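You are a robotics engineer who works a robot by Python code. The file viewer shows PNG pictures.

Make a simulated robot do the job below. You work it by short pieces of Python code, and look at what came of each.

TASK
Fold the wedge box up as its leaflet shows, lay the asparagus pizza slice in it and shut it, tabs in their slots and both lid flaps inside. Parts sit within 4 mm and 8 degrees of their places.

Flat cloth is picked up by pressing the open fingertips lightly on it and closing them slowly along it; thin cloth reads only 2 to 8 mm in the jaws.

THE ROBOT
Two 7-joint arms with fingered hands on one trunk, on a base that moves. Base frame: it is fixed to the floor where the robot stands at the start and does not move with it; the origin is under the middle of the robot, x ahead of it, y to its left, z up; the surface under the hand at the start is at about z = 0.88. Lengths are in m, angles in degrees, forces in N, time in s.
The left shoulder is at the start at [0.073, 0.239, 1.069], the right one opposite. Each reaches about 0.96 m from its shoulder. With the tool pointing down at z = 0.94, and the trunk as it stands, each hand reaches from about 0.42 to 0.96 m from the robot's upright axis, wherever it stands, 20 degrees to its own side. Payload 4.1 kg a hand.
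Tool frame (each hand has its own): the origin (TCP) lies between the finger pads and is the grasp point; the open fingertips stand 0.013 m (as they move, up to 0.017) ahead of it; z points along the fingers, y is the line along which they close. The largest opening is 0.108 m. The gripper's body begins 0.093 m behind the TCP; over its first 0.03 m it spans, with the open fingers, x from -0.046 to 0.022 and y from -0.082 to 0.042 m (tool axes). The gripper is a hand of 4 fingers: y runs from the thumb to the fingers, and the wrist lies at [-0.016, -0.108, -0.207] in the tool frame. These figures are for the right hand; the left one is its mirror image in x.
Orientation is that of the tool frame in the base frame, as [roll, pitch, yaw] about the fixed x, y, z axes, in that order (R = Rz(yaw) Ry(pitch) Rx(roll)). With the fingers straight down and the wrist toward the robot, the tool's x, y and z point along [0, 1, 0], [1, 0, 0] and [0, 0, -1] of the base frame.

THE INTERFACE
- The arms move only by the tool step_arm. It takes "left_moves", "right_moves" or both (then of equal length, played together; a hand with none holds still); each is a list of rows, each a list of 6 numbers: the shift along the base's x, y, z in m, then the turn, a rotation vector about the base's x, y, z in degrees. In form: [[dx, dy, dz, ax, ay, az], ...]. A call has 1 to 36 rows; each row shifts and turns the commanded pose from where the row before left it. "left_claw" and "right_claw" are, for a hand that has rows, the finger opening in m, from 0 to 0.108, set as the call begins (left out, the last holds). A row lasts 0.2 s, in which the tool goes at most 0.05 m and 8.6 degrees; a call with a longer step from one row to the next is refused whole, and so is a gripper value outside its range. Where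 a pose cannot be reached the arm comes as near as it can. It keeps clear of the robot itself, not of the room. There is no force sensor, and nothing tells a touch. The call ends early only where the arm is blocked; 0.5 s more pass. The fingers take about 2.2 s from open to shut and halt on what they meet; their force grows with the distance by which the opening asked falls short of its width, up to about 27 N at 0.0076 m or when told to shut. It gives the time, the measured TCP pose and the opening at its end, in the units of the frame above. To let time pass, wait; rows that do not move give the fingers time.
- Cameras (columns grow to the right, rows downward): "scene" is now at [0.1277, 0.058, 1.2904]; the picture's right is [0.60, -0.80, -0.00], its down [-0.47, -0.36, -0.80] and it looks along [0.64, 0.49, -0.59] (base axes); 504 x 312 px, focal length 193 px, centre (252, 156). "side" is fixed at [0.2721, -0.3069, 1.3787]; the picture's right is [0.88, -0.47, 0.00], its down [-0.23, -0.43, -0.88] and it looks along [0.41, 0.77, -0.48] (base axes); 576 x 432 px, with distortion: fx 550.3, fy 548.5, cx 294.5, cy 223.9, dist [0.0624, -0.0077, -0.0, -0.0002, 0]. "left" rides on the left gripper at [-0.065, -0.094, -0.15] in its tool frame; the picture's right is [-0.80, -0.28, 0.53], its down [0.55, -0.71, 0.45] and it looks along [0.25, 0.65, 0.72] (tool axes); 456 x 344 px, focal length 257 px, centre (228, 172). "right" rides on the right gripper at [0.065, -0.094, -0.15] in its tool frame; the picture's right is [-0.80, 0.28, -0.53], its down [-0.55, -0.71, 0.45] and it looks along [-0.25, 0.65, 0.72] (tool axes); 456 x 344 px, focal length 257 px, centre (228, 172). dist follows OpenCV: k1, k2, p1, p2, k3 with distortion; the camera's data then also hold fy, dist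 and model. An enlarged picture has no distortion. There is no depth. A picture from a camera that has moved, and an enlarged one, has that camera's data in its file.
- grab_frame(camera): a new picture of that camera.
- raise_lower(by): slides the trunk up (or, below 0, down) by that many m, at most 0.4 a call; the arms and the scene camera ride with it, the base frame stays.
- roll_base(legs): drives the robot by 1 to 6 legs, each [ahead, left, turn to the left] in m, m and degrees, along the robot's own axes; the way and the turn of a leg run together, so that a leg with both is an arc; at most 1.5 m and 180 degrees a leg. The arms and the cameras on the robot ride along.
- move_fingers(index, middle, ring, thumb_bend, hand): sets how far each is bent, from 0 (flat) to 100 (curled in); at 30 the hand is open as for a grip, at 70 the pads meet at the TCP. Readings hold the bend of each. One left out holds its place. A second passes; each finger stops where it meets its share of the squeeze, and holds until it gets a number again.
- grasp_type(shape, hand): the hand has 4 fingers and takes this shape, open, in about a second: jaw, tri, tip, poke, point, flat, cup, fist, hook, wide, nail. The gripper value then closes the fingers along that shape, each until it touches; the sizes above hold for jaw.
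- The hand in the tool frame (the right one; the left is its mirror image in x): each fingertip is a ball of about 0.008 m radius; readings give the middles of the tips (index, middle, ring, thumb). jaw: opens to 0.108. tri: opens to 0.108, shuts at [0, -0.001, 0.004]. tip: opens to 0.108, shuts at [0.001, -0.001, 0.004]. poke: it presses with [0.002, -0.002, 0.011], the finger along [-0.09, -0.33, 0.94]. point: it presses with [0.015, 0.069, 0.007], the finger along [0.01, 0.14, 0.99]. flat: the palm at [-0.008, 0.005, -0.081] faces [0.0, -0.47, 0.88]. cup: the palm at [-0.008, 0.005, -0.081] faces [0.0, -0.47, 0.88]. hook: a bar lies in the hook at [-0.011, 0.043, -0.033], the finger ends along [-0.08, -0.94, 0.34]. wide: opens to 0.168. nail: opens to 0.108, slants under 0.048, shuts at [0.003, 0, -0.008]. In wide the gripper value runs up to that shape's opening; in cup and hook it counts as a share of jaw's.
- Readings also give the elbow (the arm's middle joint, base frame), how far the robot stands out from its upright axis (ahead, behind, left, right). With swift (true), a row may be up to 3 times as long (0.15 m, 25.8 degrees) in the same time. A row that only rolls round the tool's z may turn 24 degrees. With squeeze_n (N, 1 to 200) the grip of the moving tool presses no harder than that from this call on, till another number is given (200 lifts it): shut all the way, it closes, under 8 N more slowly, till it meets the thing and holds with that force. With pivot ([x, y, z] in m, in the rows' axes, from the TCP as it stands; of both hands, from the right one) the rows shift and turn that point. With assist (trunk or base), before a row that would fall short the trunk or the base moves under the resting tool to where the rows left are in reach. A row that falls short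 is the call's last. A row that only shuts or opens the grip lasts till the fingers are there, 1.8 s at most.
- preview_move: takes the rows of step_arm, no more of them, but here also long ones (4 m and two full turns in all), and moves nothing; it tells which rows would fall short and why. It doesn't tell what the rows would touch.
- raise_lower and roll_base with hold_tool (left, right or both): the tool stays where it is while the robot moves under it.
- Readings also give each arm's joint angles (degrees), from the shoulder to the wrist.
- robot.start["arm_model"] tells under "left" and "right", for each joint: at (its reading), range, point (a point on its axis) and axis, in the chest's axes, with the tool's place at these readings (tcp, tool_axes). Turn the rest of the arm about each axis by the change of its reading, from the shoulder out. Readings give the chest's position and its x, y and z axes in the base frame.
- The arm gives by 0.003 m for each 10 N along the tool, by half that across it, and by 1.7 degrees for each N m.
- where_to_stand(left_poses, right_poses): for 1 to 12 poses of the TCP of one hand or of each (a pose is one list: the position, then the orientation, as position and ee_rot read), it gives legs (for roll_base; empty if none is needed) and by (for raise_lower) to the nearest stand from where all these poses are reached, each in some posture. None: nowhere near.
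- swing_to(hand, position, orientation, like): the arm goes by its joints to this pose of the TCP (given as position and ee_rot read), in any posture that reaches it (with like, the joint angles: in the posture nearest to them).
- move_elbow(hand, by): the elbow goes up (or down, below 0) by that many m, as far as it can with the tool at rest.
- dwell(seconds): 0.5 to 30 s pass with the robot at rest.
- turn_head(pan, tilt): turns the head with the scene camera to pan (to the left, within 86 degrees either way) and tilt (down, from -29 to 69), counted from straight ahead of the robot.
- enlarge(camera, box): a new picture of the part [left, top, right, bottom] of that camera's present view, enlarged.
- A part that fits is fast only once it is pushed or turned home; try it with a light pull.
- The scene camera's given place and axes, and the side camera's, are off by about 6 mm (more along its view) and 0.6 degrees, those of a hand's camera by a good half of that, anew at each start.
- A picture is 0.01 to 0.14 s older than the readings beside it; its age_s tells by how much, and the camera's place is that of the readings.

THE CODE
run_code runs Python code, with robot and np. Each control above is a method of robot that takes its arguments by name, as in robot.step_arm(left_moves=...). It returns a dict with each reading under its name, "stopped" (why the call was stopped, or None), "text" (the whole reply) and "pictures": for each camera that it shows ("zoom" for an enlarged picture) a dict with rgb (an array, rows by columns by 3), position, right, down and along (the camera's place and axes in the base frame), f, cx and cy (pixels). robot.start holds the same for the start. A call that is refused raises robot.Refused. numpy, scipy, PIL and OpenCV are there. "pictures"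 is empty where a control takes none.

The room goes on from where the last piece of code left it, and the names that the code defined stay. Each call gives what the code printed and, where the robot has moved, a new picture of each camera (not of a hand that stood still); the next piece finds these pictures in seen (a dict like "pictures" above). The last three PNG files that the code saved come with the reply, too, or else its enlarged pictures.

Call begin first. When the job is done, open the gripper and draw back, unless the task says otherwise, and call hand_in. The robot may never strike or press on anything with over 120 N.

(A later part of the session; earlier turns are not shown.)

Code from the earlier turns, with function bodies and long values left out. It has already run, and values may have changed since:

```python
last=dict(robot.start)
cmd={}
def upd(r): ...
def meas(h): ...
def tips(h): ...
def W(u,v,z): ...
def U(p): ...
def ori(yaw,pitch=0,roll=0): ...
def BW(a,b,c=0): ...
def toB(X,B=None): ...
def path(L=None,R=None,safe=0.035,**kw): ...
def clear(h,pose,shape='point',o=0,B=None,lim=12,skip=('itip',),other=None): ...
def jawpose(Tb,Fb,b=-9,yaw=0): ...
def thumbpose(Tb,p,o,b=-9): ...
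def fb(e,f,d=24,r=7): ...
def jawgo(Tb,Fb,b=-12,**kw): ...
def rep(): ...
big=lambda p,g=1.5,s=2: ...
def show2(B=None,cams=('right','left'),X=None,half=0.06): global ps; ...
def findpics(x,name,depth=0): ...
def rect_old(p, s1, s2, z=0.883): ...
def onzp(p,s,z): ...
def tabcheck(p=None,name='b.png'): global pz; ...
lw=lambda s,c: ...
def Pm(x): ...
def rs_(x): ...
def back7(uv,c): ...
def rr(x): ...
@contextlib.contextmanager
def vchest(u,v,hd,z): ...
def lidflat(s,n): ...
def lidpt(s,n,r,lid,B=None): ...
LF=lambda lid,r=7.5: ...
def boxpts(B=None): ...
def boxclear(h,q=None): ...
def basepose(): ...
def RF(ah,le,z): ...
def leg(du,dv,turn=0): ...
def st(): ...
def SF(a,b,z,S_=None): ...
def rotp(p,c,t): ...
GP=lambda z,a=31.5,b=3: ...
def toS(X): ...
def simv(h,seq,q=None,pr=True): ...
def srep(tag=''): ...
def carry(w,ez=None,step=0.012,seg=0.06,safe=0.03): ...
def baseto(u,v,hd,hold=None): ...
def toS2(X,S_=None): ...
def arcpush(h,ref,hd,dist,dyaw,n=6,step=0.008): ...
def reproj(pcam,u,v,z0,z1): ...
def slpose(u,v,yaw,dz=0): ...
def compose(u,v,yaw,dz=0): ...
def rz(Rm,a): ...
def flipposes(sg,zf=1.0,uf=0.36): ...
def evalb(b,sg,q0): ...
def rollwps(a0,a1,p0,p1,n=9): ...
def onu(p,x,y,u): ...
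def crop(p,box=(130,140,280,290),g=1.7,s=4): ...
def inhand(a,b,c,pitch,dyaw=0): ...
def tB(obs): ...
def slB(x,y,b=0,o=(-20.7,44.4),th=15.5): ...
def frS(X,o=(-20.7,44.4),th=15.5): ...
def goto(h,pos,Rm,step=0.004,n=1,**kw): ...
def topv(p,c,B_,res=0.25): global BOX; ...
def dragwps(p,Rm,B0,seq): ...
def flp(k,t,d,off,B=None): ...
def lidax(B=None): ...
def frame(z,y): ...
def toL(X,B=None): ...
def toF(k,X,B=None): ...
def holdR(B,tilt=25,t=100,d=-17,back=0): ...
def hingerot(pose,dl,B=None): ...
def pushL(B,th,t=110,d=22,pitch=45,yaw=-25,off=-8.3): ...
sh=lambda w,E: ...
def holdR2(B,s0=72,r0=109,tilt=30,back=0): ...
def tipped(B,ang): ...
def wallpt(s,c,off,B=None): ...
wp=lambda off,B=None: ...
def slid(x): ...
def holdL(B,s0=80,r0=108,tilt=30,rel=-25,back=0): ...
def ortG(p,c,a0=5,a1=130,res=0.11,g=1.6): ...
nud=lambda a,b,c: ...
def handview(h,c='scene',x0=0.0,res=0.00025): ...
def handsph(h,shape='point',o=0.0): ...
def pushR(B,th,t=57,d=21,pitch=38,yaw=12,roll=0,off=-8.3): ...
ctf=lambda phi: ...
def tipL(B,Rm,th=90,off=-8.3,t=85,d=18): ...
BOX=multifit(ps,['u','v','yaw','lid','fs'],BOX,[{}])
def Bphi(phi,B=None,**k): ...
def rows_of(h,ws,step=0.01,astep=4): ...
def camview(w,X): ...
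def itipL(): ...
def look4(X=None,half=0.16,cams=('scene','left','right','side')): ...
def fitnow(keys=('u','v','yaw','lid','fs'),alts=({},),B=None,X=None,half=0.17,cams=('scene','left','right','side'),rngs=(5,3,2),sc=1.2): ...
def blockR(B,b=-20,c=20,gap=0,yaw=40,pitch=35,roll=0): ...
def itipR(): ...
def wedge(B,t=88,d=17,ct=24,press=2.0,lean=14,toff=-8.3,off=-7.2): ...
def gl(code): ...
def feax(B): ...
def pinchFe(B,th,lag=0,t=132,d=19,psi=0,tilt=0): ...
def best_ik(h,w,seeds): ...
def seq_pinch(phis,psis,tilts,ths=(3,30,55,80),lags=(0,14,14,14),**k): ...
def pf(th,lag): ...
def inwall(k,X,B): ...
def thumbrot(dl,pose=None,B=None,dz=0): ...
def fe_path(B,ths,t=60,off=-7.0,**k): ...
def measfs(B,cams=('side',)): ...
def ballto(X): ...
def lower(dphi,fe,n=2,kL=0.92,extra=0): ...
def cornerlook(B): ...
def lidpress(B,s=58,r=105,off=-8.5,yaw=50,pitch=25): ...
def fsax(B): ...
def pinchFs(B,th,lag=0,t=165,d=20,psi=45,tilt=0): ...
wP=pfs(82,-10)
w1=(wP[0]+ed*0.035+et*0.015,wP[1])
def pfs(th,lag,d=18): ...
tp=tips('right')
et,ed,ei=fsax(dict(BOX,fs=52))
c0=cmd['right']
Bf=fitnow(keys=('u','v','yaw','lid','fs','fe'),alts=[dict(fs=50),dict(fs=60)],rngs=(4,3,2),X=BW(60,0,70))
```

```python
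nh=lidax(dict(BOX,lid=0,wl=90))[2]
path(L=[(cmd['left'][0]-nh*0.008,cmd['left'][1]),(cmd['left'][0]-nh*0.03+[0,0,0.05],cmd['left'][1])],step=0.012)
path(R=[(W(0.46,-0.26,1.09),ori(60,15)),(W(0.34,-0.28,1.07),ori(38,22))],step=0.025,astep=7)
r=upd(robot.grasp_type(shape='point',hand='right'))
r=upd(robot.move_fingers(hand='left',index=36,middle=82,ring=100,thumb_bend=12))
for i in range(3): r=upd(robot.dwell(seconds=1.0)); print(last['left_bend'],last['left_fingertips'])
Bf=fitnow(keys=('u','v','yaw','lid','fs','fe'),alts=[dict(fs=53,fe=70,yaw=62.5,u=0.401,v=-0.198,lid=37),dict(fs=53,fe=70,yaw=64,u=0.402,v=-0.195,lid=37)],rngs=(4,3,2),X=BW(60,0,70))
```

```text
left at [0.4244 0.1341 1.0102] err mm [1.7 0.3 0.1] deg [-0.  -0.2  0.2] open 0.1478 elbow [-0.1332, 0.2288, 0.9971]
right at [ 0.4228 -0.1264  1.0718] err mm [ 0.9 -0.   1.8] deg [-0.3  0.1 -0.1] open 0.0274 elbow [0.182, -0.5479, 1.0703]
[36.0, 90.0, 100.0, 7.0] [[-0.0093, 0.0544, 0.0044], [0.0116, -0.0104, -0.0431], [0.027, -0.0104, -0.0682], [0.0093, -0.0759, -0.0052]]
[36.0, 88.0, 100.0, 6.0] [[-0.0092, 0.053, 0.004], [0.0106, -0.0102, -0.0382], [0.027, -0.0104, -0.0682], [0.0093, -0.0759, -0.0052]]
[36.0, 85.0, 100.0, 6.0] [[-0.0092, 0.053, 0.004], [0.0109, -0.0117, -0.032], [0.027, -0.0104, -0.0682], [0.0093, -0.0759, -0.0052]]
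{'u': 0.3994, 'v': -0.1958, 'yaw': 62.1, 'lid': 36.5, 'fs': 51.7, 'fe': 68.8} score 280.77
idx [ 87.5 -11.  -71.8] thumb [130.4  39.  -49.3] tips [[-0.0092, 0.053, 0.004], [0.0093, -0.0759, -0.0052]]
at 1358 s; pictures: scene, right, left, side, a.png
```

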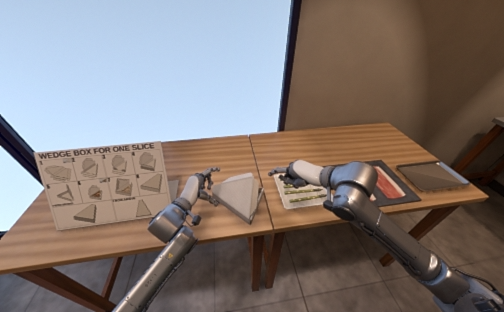

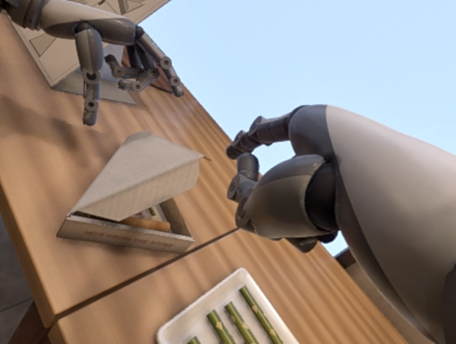

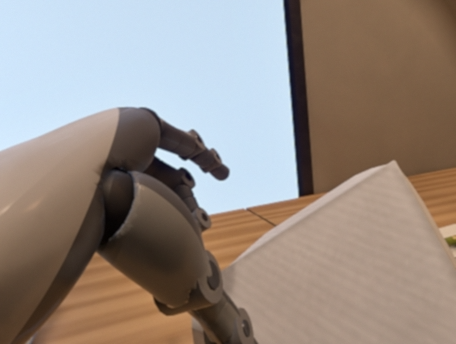

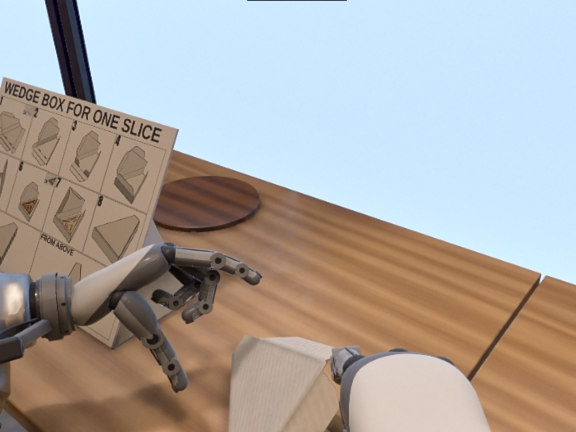

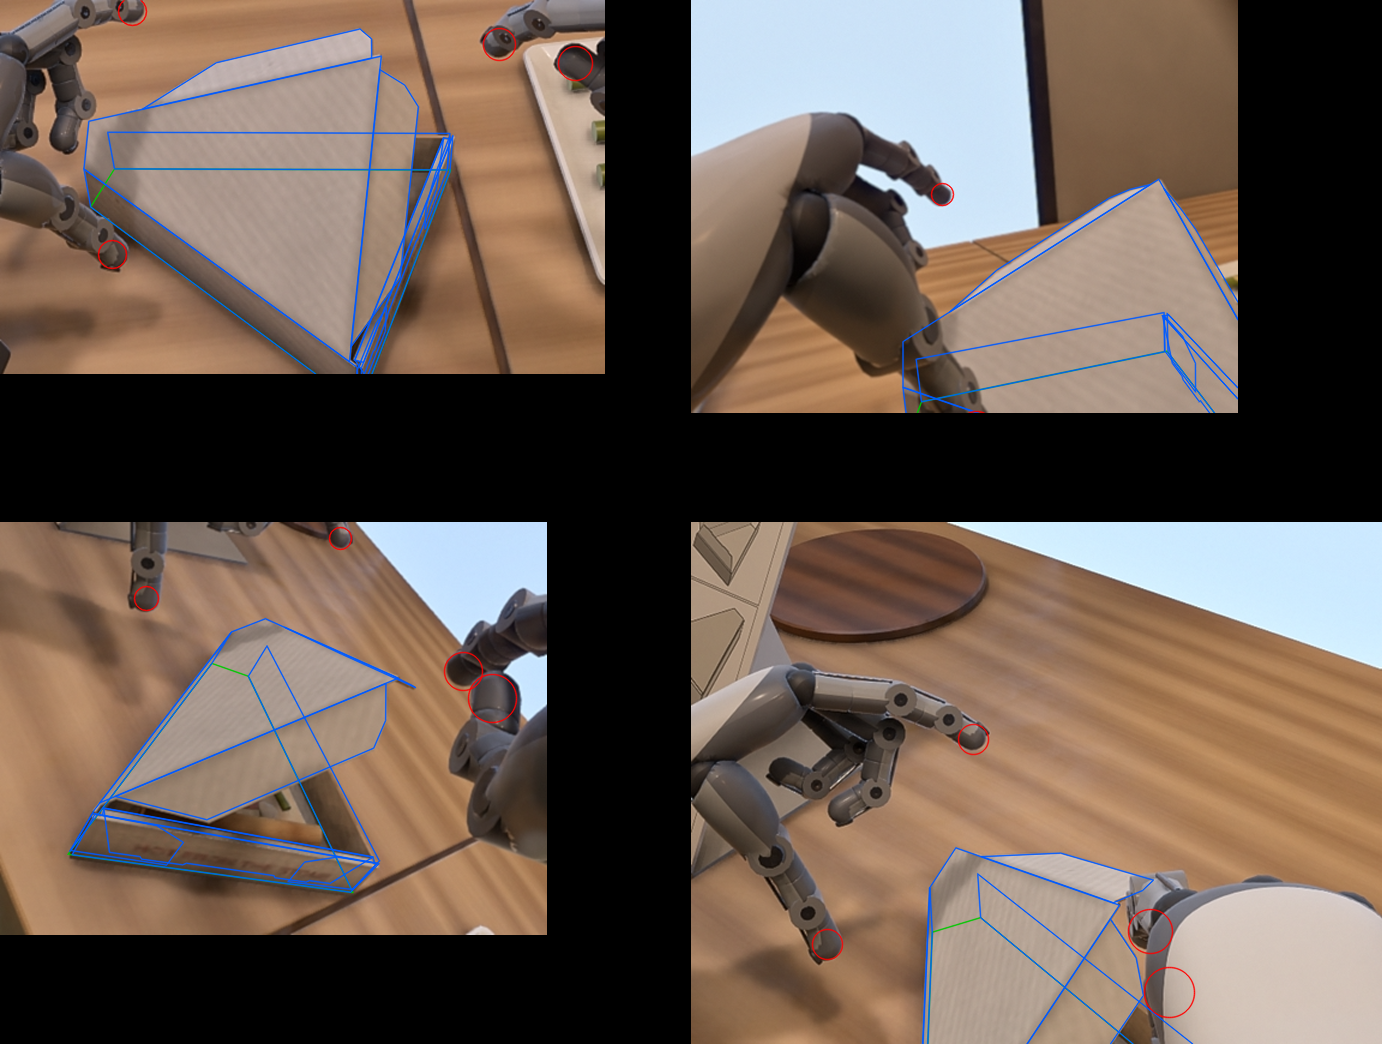

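```python
BOX.update({k:Bf[k] for k in('u','v','yaw','lid','fs','fe')})
for i in range(3): r=upd(robot.dwell(seconds=2.0)); print(last['left_bend'],last['left_fingertips'])
LM=np.array(last['left_fingertips'][1]); LT=np.array(last['left_fingertips'][3]); Lo=np.array(last['left_fingertips'][0])
LI=np.array([-0.0094,0.0286,0.0043]); nh=lidax(dict(BOX,lid=0,wl=90))[2]
WK=dict(t=88,d=13.5,lean=8,off=-5.8,press=0.0,toff=-7.3)
w,ds,dist=wedge(dict(BOX,fs=90),ct=26,**WK); print(ds,dist,clear('left',w,'wj',0,BOX,lim=12,skip=('itip','ttip','index')),'mid',toL(w[0]+w[1]@LM).round(1))
for f in(0,0.2,0.4,0.6,1): print(f,toF('fs',w[0]+w[1]@(Lo+(LI-Lo)*f)).round(1))
simv('left',[(None,w,None)])
```

```text
[36.0, 82.0, 100.0, 6.0] [[-0.0092, 0.053, 0.004], [0.0112, -0.0126, -0.023], [0.027, -0.0104, -0.0682], [0.0093, -0.0759, -0.0052]]
[36.0, 82.0, 100.0, 6.0] [[-0.0092, 0.053, 0.004], [0.0112, -0.0126, -0.023], [0.027, -0.0104, -0.0682], [0.0093, -0.0759, -0.0052]]
[36.0, 82.0, 100.0, 6.0] [[-0.0092, 0.053, 0.004], [0.0112, -0.0126, -0.023], [0.027, -0.0104, -0.0682], [0.0093, -0.0759, -0.0052]]
37.8 99.7 {'wl': ('thumb', 9), 'lid': ('thumb', 9)} mid [157.   39.8 -13.4]
0 [ 90.4  30.1 -14.5]
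0.2 [ 89.9  26.9 -10.9]
0.4 [89.5 23.7 -7.2]
0.6 [89.  20.6 -3.5]
1 [88.  14.2  3.8]
[-0.21 -0.09  2.9   1.35] [ 0.46 -0.08  0.96] [ 17.  14. -39.  86.  -8.  -6.  59.] err 0.0 leaf 0.104 box -0.013 elb [-0.01  0.23  1.  ]
at 1364 s; pictures: scene, side
```

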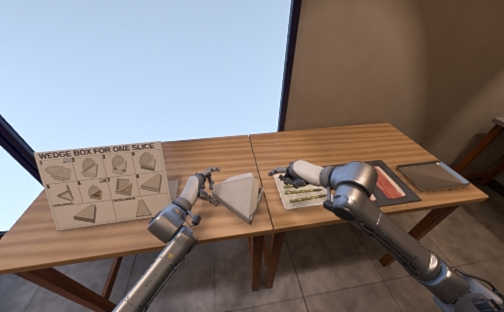

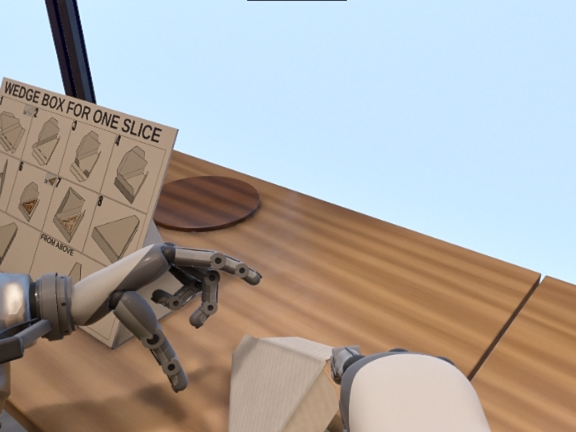

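```python
path(L=[(w[0]-nh*0.012+[0,0,0.025],w[1]),(w[0]-nh*0.005+[0,0,0.002],w[1])],step=0.012,astep=4)
path(L=[w],step=0.002)
e=meas('left')[0]-w[0]; print(e*1000)
if np.linalg.norm(e)>0.0015: path(L=[(cmd['left'][0]-0.6*e,w[1])],step=0.002)
p,Rm=meas('left'); print('closed index would be',toF('fs',p+Rm@LI,dict(BOX,fs=90)).round(1),'thumb',toL(tips('left')[3],dict(BOX,lid=0)).round(1),'mid',toL(tips('left')[1]).round(1))
r=upd(robot.move_fingers(hand='left',index=54))
for i in range(3): r=upd(robot.dwell(seconds=0.7)); print(last['left_bend'],np.array(last['left_fingertips'])[[0,1,3]].tolist())
Bf=fitnow(keys=('u','v','yaw','lid','fs'),alts=[dict(fs=85),dict(fs=72)],rngs=(4,3,2)); print('mid',toL(tips('left')[1],Bf).round(1))
```

```text
left at [0.4545 0.1056 0.9597] err mm [ 0.4 -0.6 -0.6] deg [ 0.1  0.  -0. ] open 0.1158 elbow [-0.0997, 0.2101, 0.9984]
left at [0.4591 0.1042 0.9571] err mm [ 0.5  0.  -1.2] deg [ 0.1  0.  -0. ] open 0.1165 elbow [-0.0969, 0.2035, 0.9955]
[ 0.472   0.0341 -1.2293]
closed index would be [87.4 14.6 -5.4] thumb [119.3 -12.4  -6.6] mid [157.2  39.1 -12.4]
[50.0, 82.0, 100.0, 16.0] [[-0.0081, 0.0327, 0.0064], [0.0112, -0.0126, -0.023], [0.0084, -0.0773, -0.0048]]
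[50.0, 82.0, 100.0, 15.0] [[-0.0081, 0.0327, 0.0064], [0.0112, -0.0126, -0.023], [0.0084, -0.0773, -0.0048]]
[50.0, 82.0, 100.0, 14.0] [[-0.0081, 0.0327, 0.0064], [0.0112, -0.0126, -0.023], [0.0084, -0.0773, -0.0048]]
{'u': 0.3981, 'v': -0.1979, 'yaw': 62.9, 'lid': 39.1, 'fs': 67.4} score 252.1
idx [85.5 17.3 -6.1] thumb [122.2 -11.8  -6.9] tips [[-0.0081, 0.0327, 0.0064], [0.0084, -0.0773, -0.0048]]
mid [160.6  39.4 -13.7]
at 1370 s; pictures: scene, left, side, a.png
```

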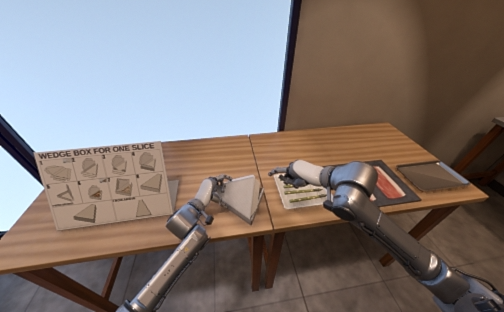

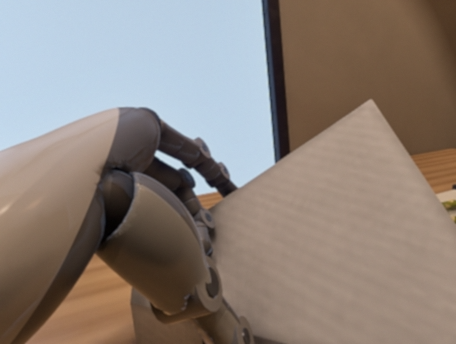

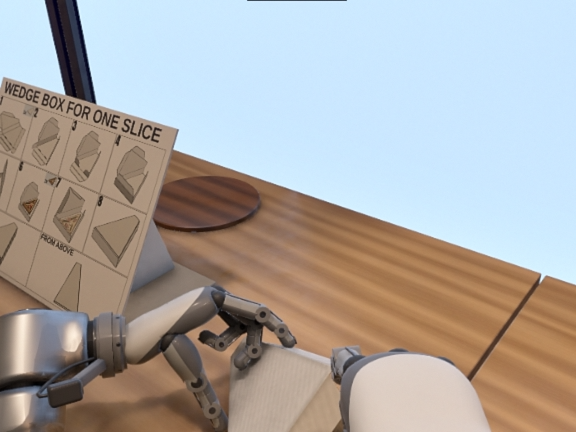

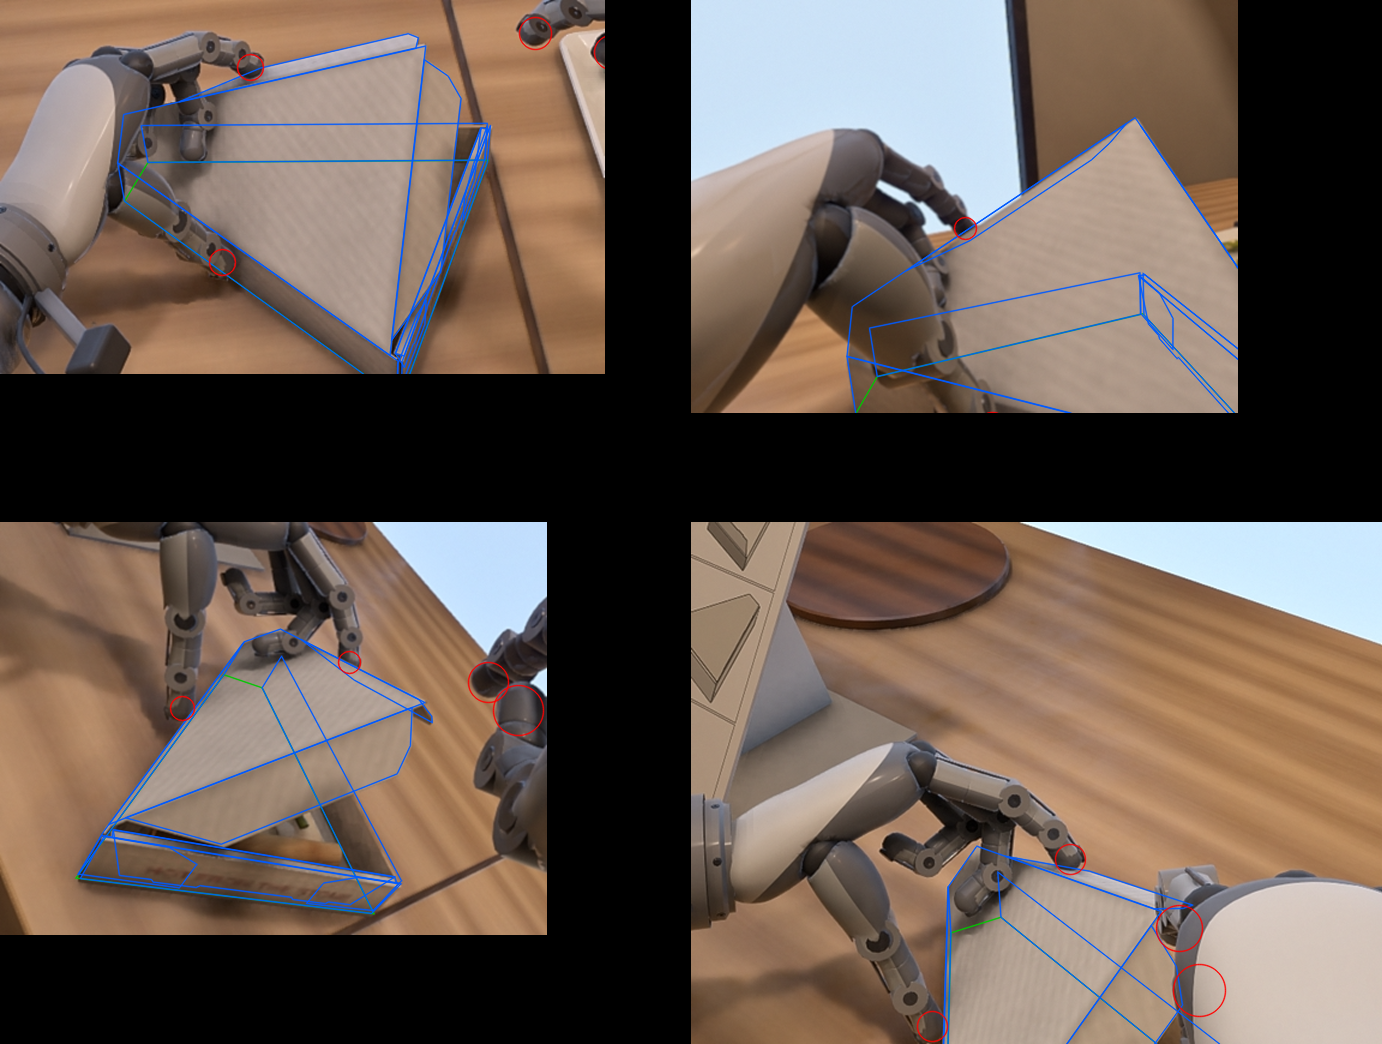

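```python
BOX.update({k:Bf[k] for k in('u','v','yaw','lid','fs')})
r=upd(robot.move_fingers(hand='left',index=57)); print(last['left_bend'],np.array(last['left_fingertips'])[[0,1,3]].tolist())
for i in range(2): r=upd(robot.dwell(seconds=0.6)); print(last['left_bend'],np.array(last['left_fingertips'])[[0,1,3]].tolist())
Bf=fitnow(keys=('u','v','yaw','lid','fs'),alts=[dict(fs=88),dict(fs=76)],rngs=(4,3,2)); print('mid',toL(tips('left')[1],Bf).round(1))
```

```text
[52.0, 82.0, 100.0, 6.0] [[-0.0084, 0.0317, 0.0049], [0.0112, -0.0126, -0.023], [0.0086, -0.0761, -0.0049]]
[52.0, 82.0, 100.0, 8.0] [[-0.0084, 0.0317, 0.0049], [0.0112, -0.0126, -0.023], [0.0086, -0.0763, -0.0033]]
[52.0, 82.0, 100.0, 19.0] [[-0.0086, 0.0315, 0.0051], [0.0112, -0.0126, -0.023], [0.009, -0.0751, -0.0039]]
{'u': 0.4002, 'v': -0.1994, 'yaw': 63.4, 'lid': 38.1, 'fs': 74.4} score 258.18
idx [85.5 15.1 -6.2] thumb [124.1 -11.2  -6.8] tips [[-0.0086, 0.0315, 0.0051], [0.009, -0.0751, -0.0039]]
mid [160.8  38.9 -14. ]
at 1372 s; pictures: scene, left, side, a.png
```

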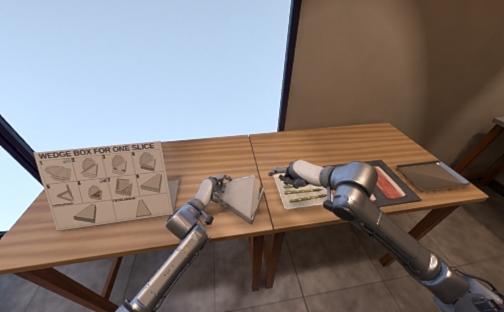

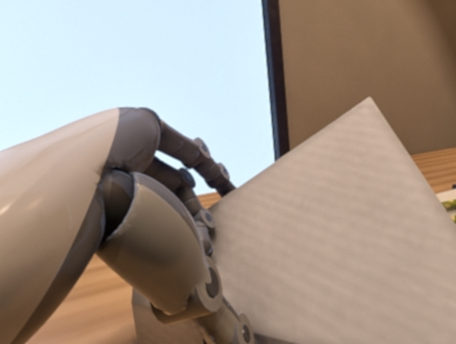

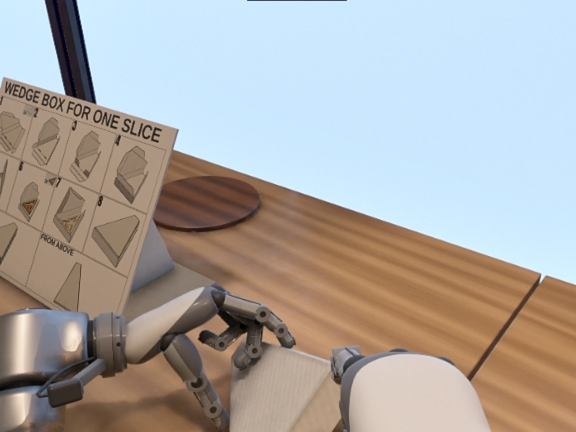

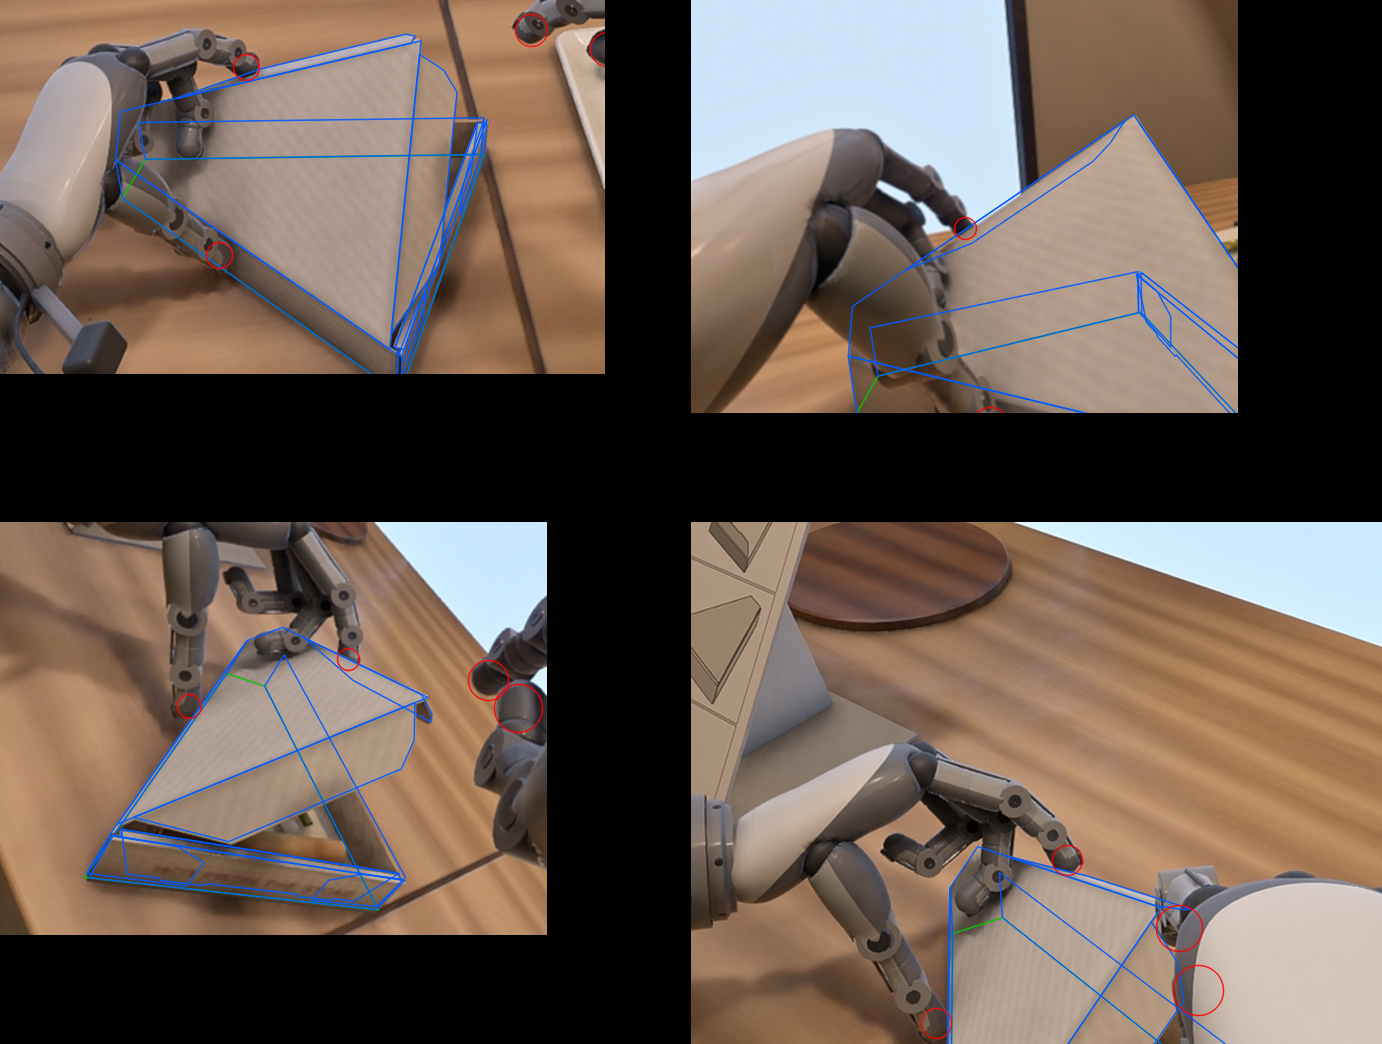

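```python
BOX.update({k:Bf[k] for k in('u','v','yaw','lid','fs')})
r=upd(robot.move_fingers(hand='left',index=54)); print(last['left_bend'],np.array(last['left_fingertips'])[[0,1,3]].tolist())
r=upd(robot.step_arm(left_moves=[[0,0,0,0,0,0]],squeeze_n=15)); print(last['left_bend'],np.array(last['left_fingertips'])[[0,1,3]].tolist())
for i in range(2): r=upd(robot.dwell(seconds=0.6)); print(last['left_bend'],np.array(last['left_fingertips'])[[0,1,3]].tolist())
Bf=fitnow(keys=('u','v','yaw','lid','fs'),alts=[dict(fs=90),dict(fs=78)],rngs=(4,3,2)); print('mid',toL(tips('left')[1],Bf).round(1))
```

```text
[52.0, 82.0, 100.0, 18.0] [[-0.0087, 0.031, 0.0036], [0.0112, -0.0126, -0.023], [0.009, -0.0751, -0.0039]]
[53.0, 82.0, 100.0, 17.0] [[-0.0086, 0.0303, 0.0056], [0.0112, -0.0126, -0.023], [0.009, -0.0751, -0.0039]]
[53.0, 82.0, 100.0, 17.0] [[-0.0086, 0.0303, 0.0056], [0.0112, -0.0126, -0.023], [0.009, -0.0751, -0.0039]]
[53.0, 82.0, 100.0, 16.0] [[-0.0086, 0.0303, 0.0056], [0.0112, -0.0126, -0.023], [0.009, -0.0751, -0.0039]]
{'u': 0.3999, 'v': -0.1994, 'yaw': 63.4, 'lid': 37.9, 'fs': 78.9} score 255.67
idx [85.2 15.1 -6.4] thumb [124.2 -11.1  -6.4] tips [[-0.0086, 0.0303, 0.0056], [0.009, -0.0751, -0.0039]]
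mid [160.9  39.1 -13.8]
at 1375 s; pictures: scene, side, a.png
```

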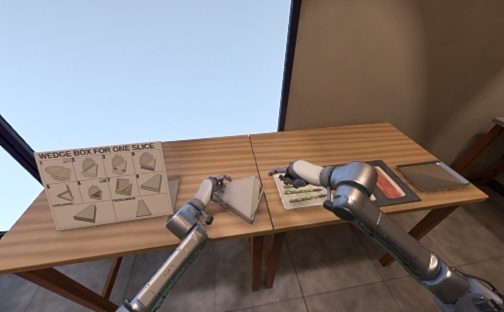

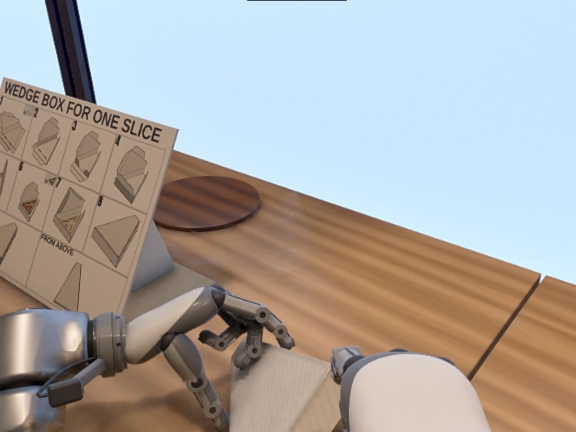

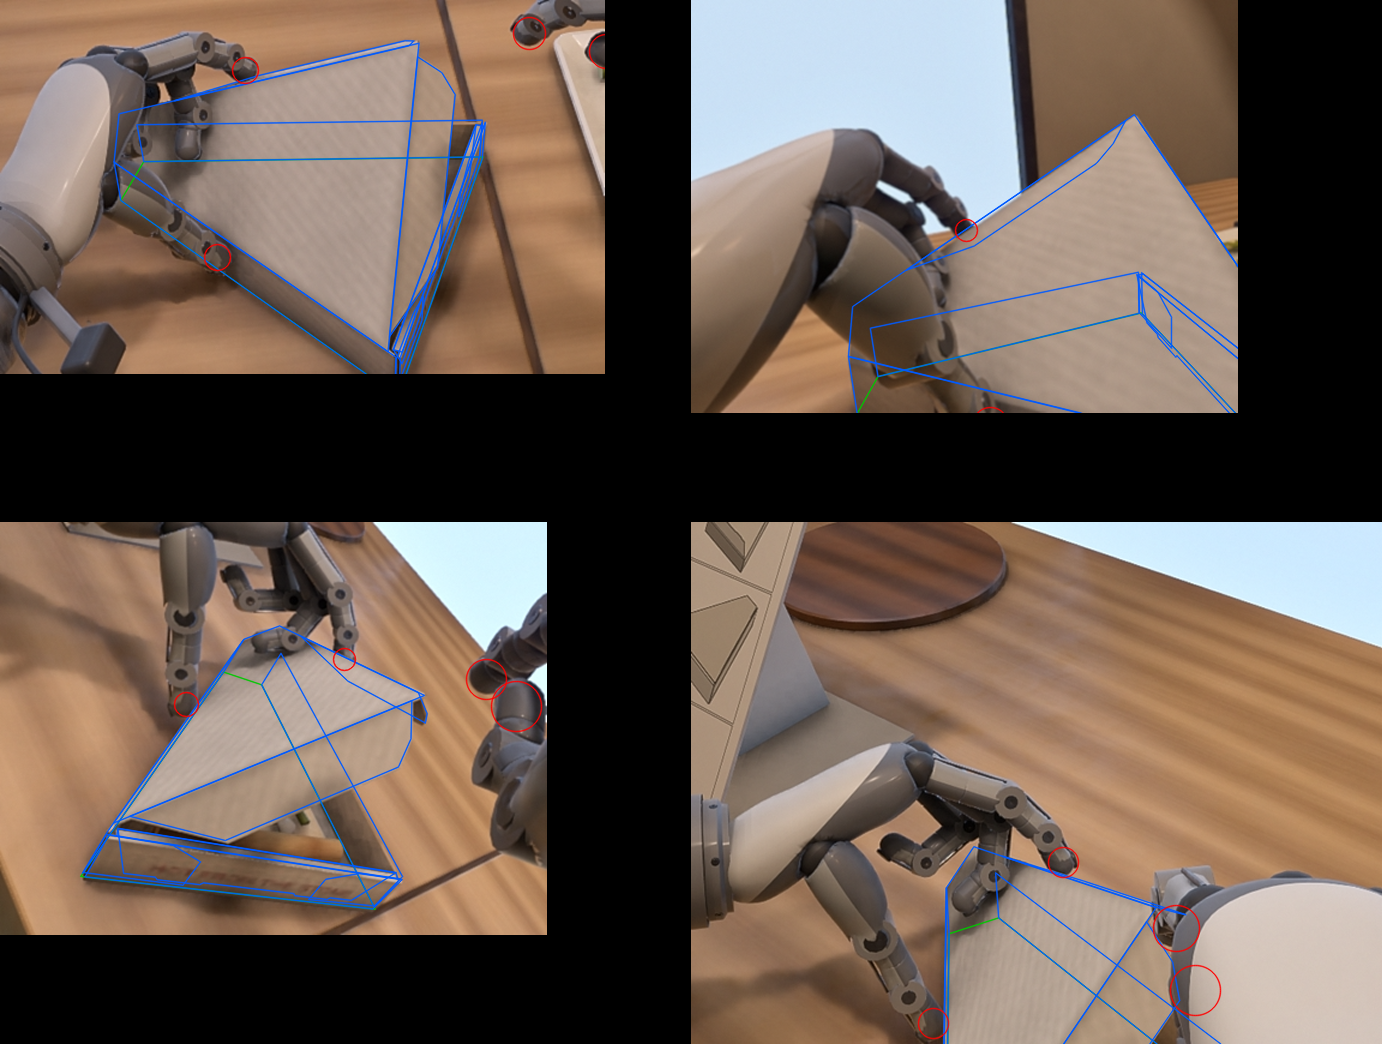

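```python
BOX.update({k:Bf[k] for k in('u','v','yaw','lid','fs')})
r=upd(robot.move_fingers(hand='left',index=56)); print(last['left_bend'],np.array(last['left_fingertips'])[[0,1,3]].tolist())
for i in range(2): r=upd(robot.dwell(seconds=0.6)); print(last['left_bend'],np.array(last['left_fingertips'])[[0,1,3]].tolist())
Bf=fitnow(keys=('u','v','yaw','lid','fs'),alts=[dict(fs=92),dict(fs=84)],rngs=(4,3,2)); print('mid',toL(tips('left')[1],Bf).round(1))
```

```text
[54.0, 82.0, 100.0, 16.0] [[-0.0089, 0.0278, 0.004], [0.0112, -0.0126, -0.023], [0.0087, -0.0758, -0.0042]]
[54.0, 82.0, 100.0, 16.0] [[-0.0074, 0.0289, 0.0046], [0.0109, -0.0116, -0.0218], [0.0086, -0.0744, -0.0035]]
[55.0, 82.0, 100.0, 15.0] [[-0.0068, 0.0281, 0.0044], [0.0113, -0.0118, -0.0222], [0.0088, -0.0763, -0.0039]]
{'u': 0.3997, 'v': -0.1995, 'yaw': 63.4, 'lid': 38.0, 'fs': 81.5} score 245.28
idx [84.9 14.3 -5.9] thumb [122.5 -10.9  -5.6] tips [[-0.0068, 0.0281, 0.0044], [0.0088, -0.0763, -0.0039]]
mid [160.4  41.4 -12.3]
at 1377 s; pictures: scene, side, a.png
```

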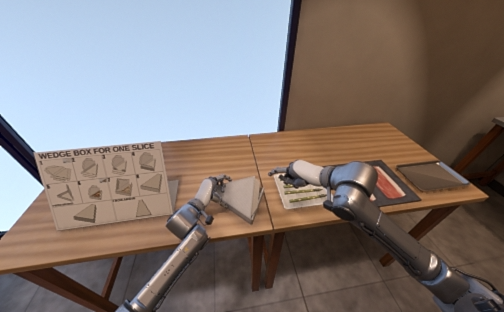

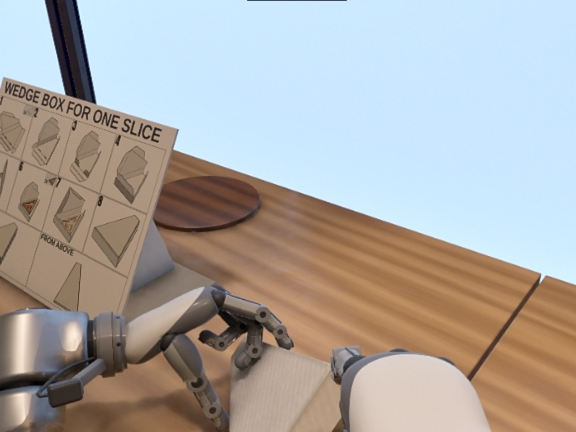

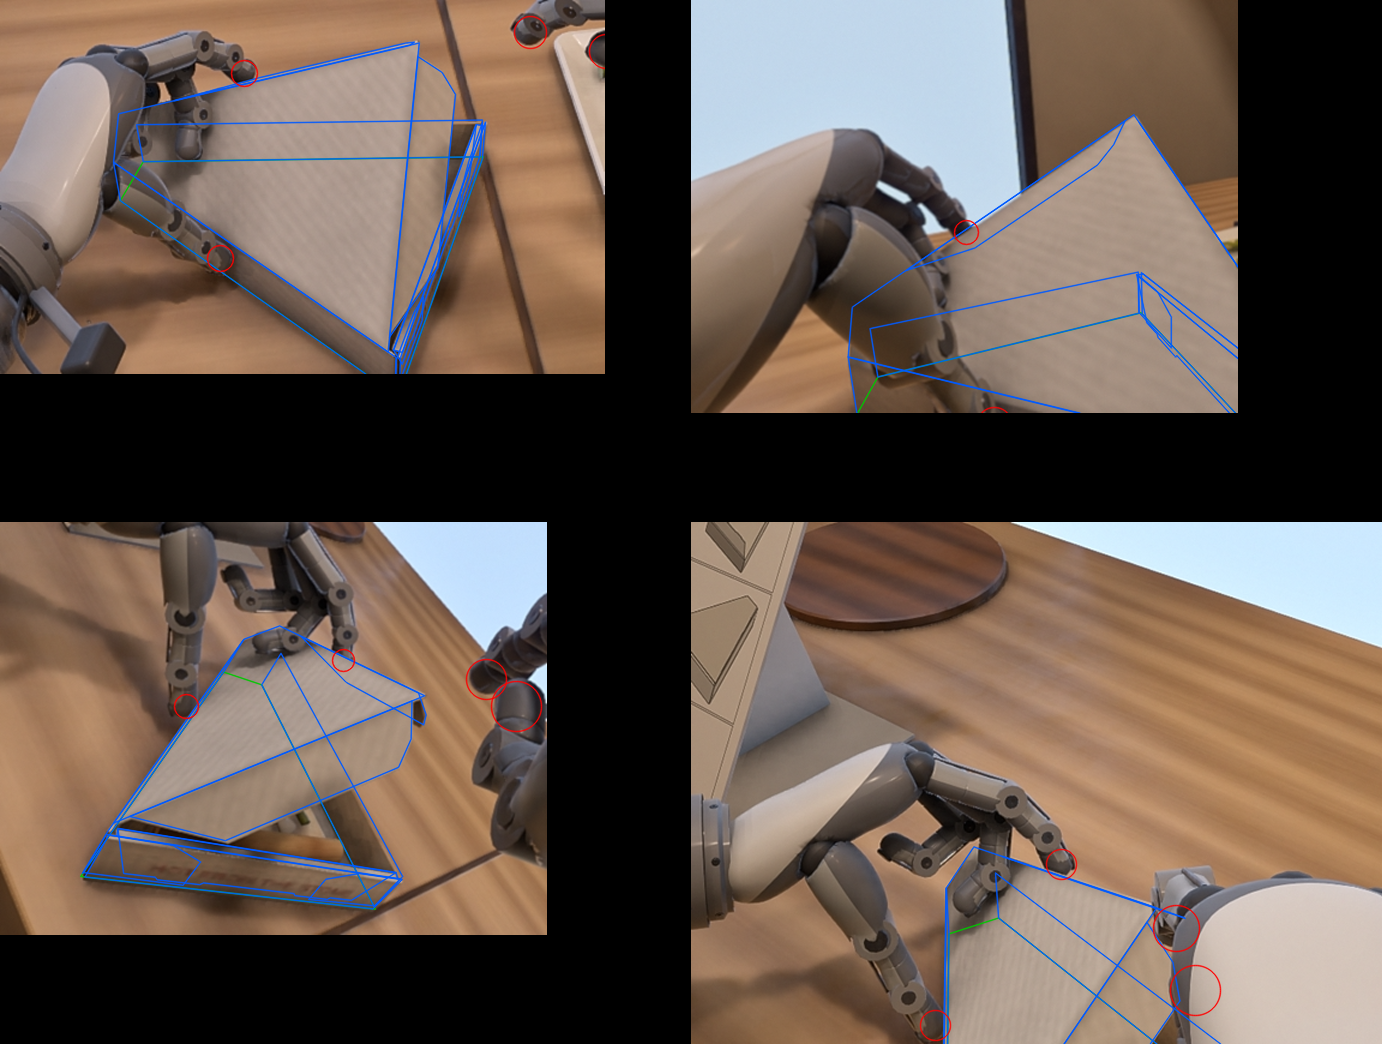

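```python
BOX.update({k:Bf[k] for k in('u','v','yaw','lid','fs')})
path(L=[thumbrot(6)],step=0.005,astep=3)
Bf=fitnow(keys=('u','v','yaw','lid','fs','fe'),alts=[dict(lid=44.5)],rngs=(4,3,2)); print('mid',toL(tips('left')[1],Bf).round(1),last['left_bend'])
BOX.update({k:Bf[k] for k in('u','v','yaw','lid','fs','fe')})
ROFF=np.array(last['right_fingertips'][0]); print(ROFF); PK=dict(pitch=35,yaw=35)
for t in(75,90):
    for phi,th in((45,70),(45,99),(24,99)):
        w=pushR(Bphi(phi),th,t=t,d=19,off=-8.8,**PK); lp=('left',thumbrot(45-phi),'wj',0)
        print(t,phi,th,toB(w[0]+w[1]@ROFF).round(0),clear('right',w,'point',0,Bphi(phi,fe=th),lim=12,skip=(),other=lp),camview(w,flp('fe',42,31.5,0,Bphi(phi,fe=th))))
    simv('right',[(None,w,None)])
simv('left',[(None,thumbrot(a),None) for a in(10,20,30)])
```

```text
left at [0.4644 0.1027 0.9523] err mm [ 1.1  0.5 -0.7] deg [-0.1  0.2  0.2] open 0.0905 elbow [-0.0826, 0.2239, 1.0092]
{'u': 0.3972, 'v': -0.2006, 'yaw': 62.6, 'lid': 45.0, 'fs': 81.6, 'fe': 68.6} score 218.21
idx [84.2 13.1 -7.3] thumb [125.3 -11.6  -6.7] tips [[-0.0103, 0.028, 0.0047], [0.0088, -0.0763, -0.0039]]
mid [163.2  39.  -13.1] [54.0, 82.0, 100.0, 15.0]
[0.0142 0.067  0.0003]
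75 45 70 [-4. 20. 78.] {'lid': ('itip', 11), 'fe': ('itip', 0)} [202. 176. 222.]
75 45 99 [ 3. 15. 72.] {'lid': ('itip', 10), 'fe': ('itip', 0)} [198. 169. 226.]
75 24 99 [ 0.  7. 46.] {'lid': ('itip', 8), 'fe': ('itip', 0), 'end': ('itip', 3), 'sp': ('itip', 3), 'inn': ('itip', 4)} [194. 156. 221.]
[-0.21 -0.09  2.9   1.35] [ 0.35 -0.24  0.89] [ -6.  27. -25. 113.  28. -24.  -6.] err 0.0 leaf 0.403 box 0.097 elb [-0.13 -0.49  1.  ] 
90 45 70 [-3.  8. 88.] {'lid': ('itip', 11), 'fe': ('itip', 0)} [186. 181. 218.]
90 45 99 [ 4.  4. 82.] {'lid': ('itip', 10), 'fe': ('itip', 0)} [182. 175. 222.]
90 24 99 [ 1. -7. 52.] {'lid': ('itip', 8), 'fe': ('itip', 0), 'end': ('itip', 8), 'sp': ('itip', 8), 'inn': ('itip', 9)} [177. 155. 215.]
[-0.21 -0.09  2.9   1.35] [ 0.37 -0.25  0.9 ] [ -5.  28. -24. 113.  29. -24.  -6.] err 0.0 leaf 0.406 box 0.098 elb [-0.12 -0.49  1.  ] 
[-0.21 -0.09  2.9   1.35] [ 0.47 -0.09  0.94] [ 26.  19. -48.  89.   0. -27.  61.] err 0.0 leaf 0.117 box -0.022 elb [0.05 0.25 1.03] 
[-0.21 -0.09  2.9   1.35] [ 0.48 -0.09  0.93] [ 32.  21. -53.  90.   8. -38.  60.] err 0.0 leaf 0.125 box -0.022 elb [0.08 0.26 1.06] 
[-0.21 -0.09  2.9   1.35] [ 0.48 -0.1   0.92] [ 38.  20. -56.  88.  16. -48.  57.] err 0.0 leaf 0.135 box -0.019 elb [0.12 0.25 1.08]
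at 1378 s; pictures: scene, left, side, a.png
```

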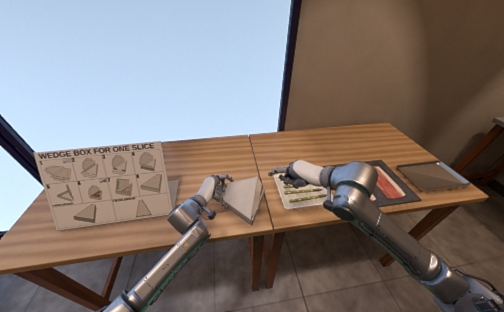

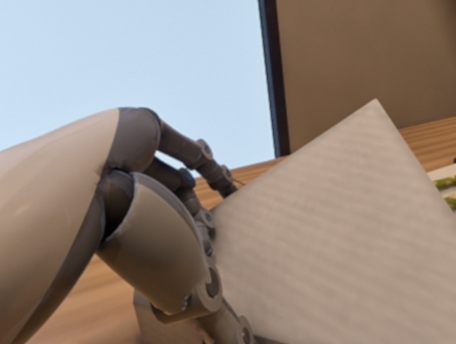

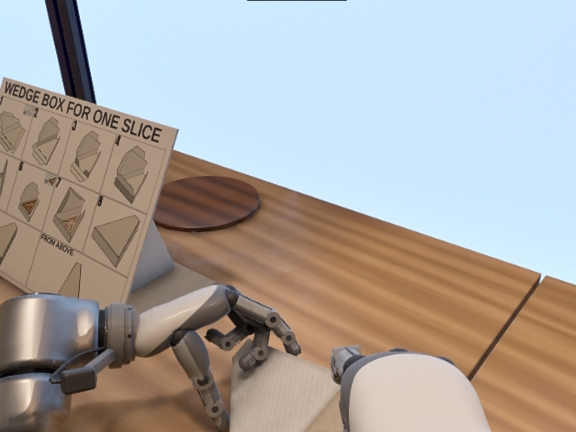

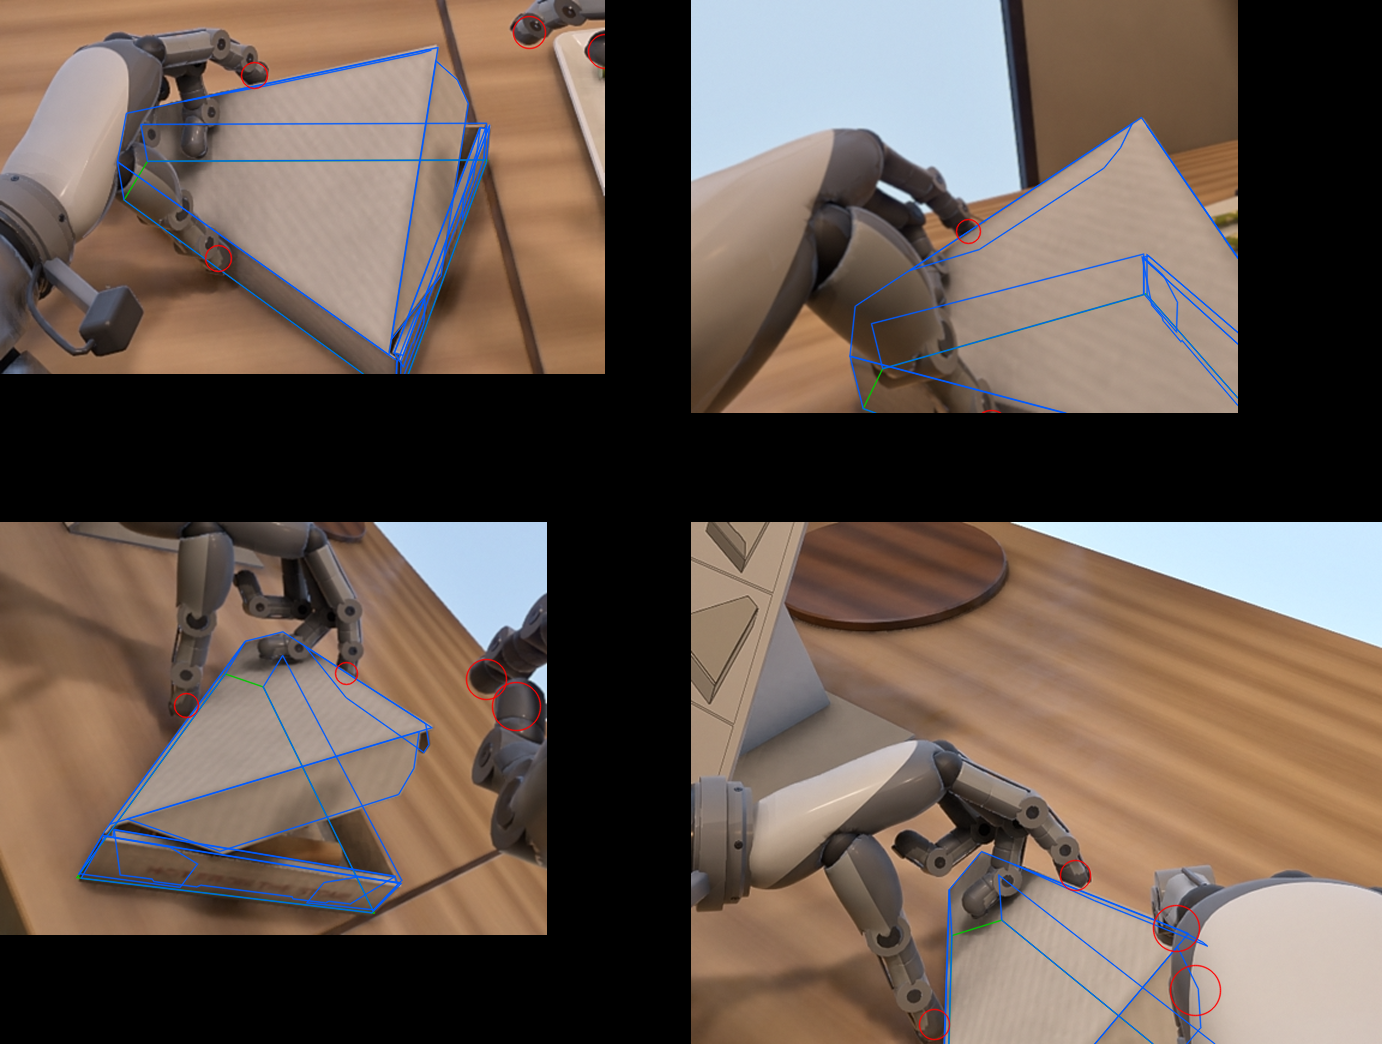

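```python
r=upd(robot.step_arm(left_moves=[[0,0,0,0,0,0]],squeeze_n=18))
r=upd(robot.move_fingers(hand='left',index=57)); print(last['left_bend'],np.array(last['left_fingertips'])[[0,1,3]].tolist())
TT=82
w1=pushR(BOX,69,t=TT,d=22,off=-50,**PK); w2=pushR(BOX,69,t=TT,d=22,off=-13,**PK)
path(R=[w1],step=0.025,astep=7); path(R=[w2],step=0.01)
Bf=fitnow(keys=('u','v','yaw','lid','fs','fe'),alts=[dict(fs=84),dict(fs=92)],rngs=(3,2),X=BW(60,10,50),half=0.16); print('mid',toL(tips('left')[1],Bf).round(1),last['left_bend'],'R',toF('fe',itipR(),Bf).round(1))
```

```text
[56.0, 82.0, 100.0, 14.0] [[-0.0089, 0.0263, 0.0054], [0.0111, -0.0127, -0.0227], [0.0088, -0.0763, -0.0039]]
right at [ 0.3974 -0.124   0.9442] err mm [-0.2 -1.5 -0.5] deg [-0.  -0.2  0. ] open 0.1037 elbow [0.0471, -0.5391, 1.0179]
right at [ 0.411  -0.0943  0.9261] err mm [-0.7 -1.2 -1.1] deg [-0.1 -0.2  0.1] open 0.1037 elbow [0.0623, -0.5081, 1.0051]
{'u': 0.3946, 'v': -0.201, 'yaw': 62.1, 'lid': 45.0, 'fs': 81.3, 'fe': 67.6} score 232.48
idx [81.4 14.4 -7. ] thumb [127.  -11.8  -5.8] tips [[-0.0089, 0.0263, 0.0054], [0.0088, -0.0763, -0.0039]]
mid [164.9  39.3 -12.6] [56.0, 82.0, 100.0, 14.0] R [ 82.3  23.7 -11.2]
at 1383 s; pictures: scene, right, side, a.png
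```

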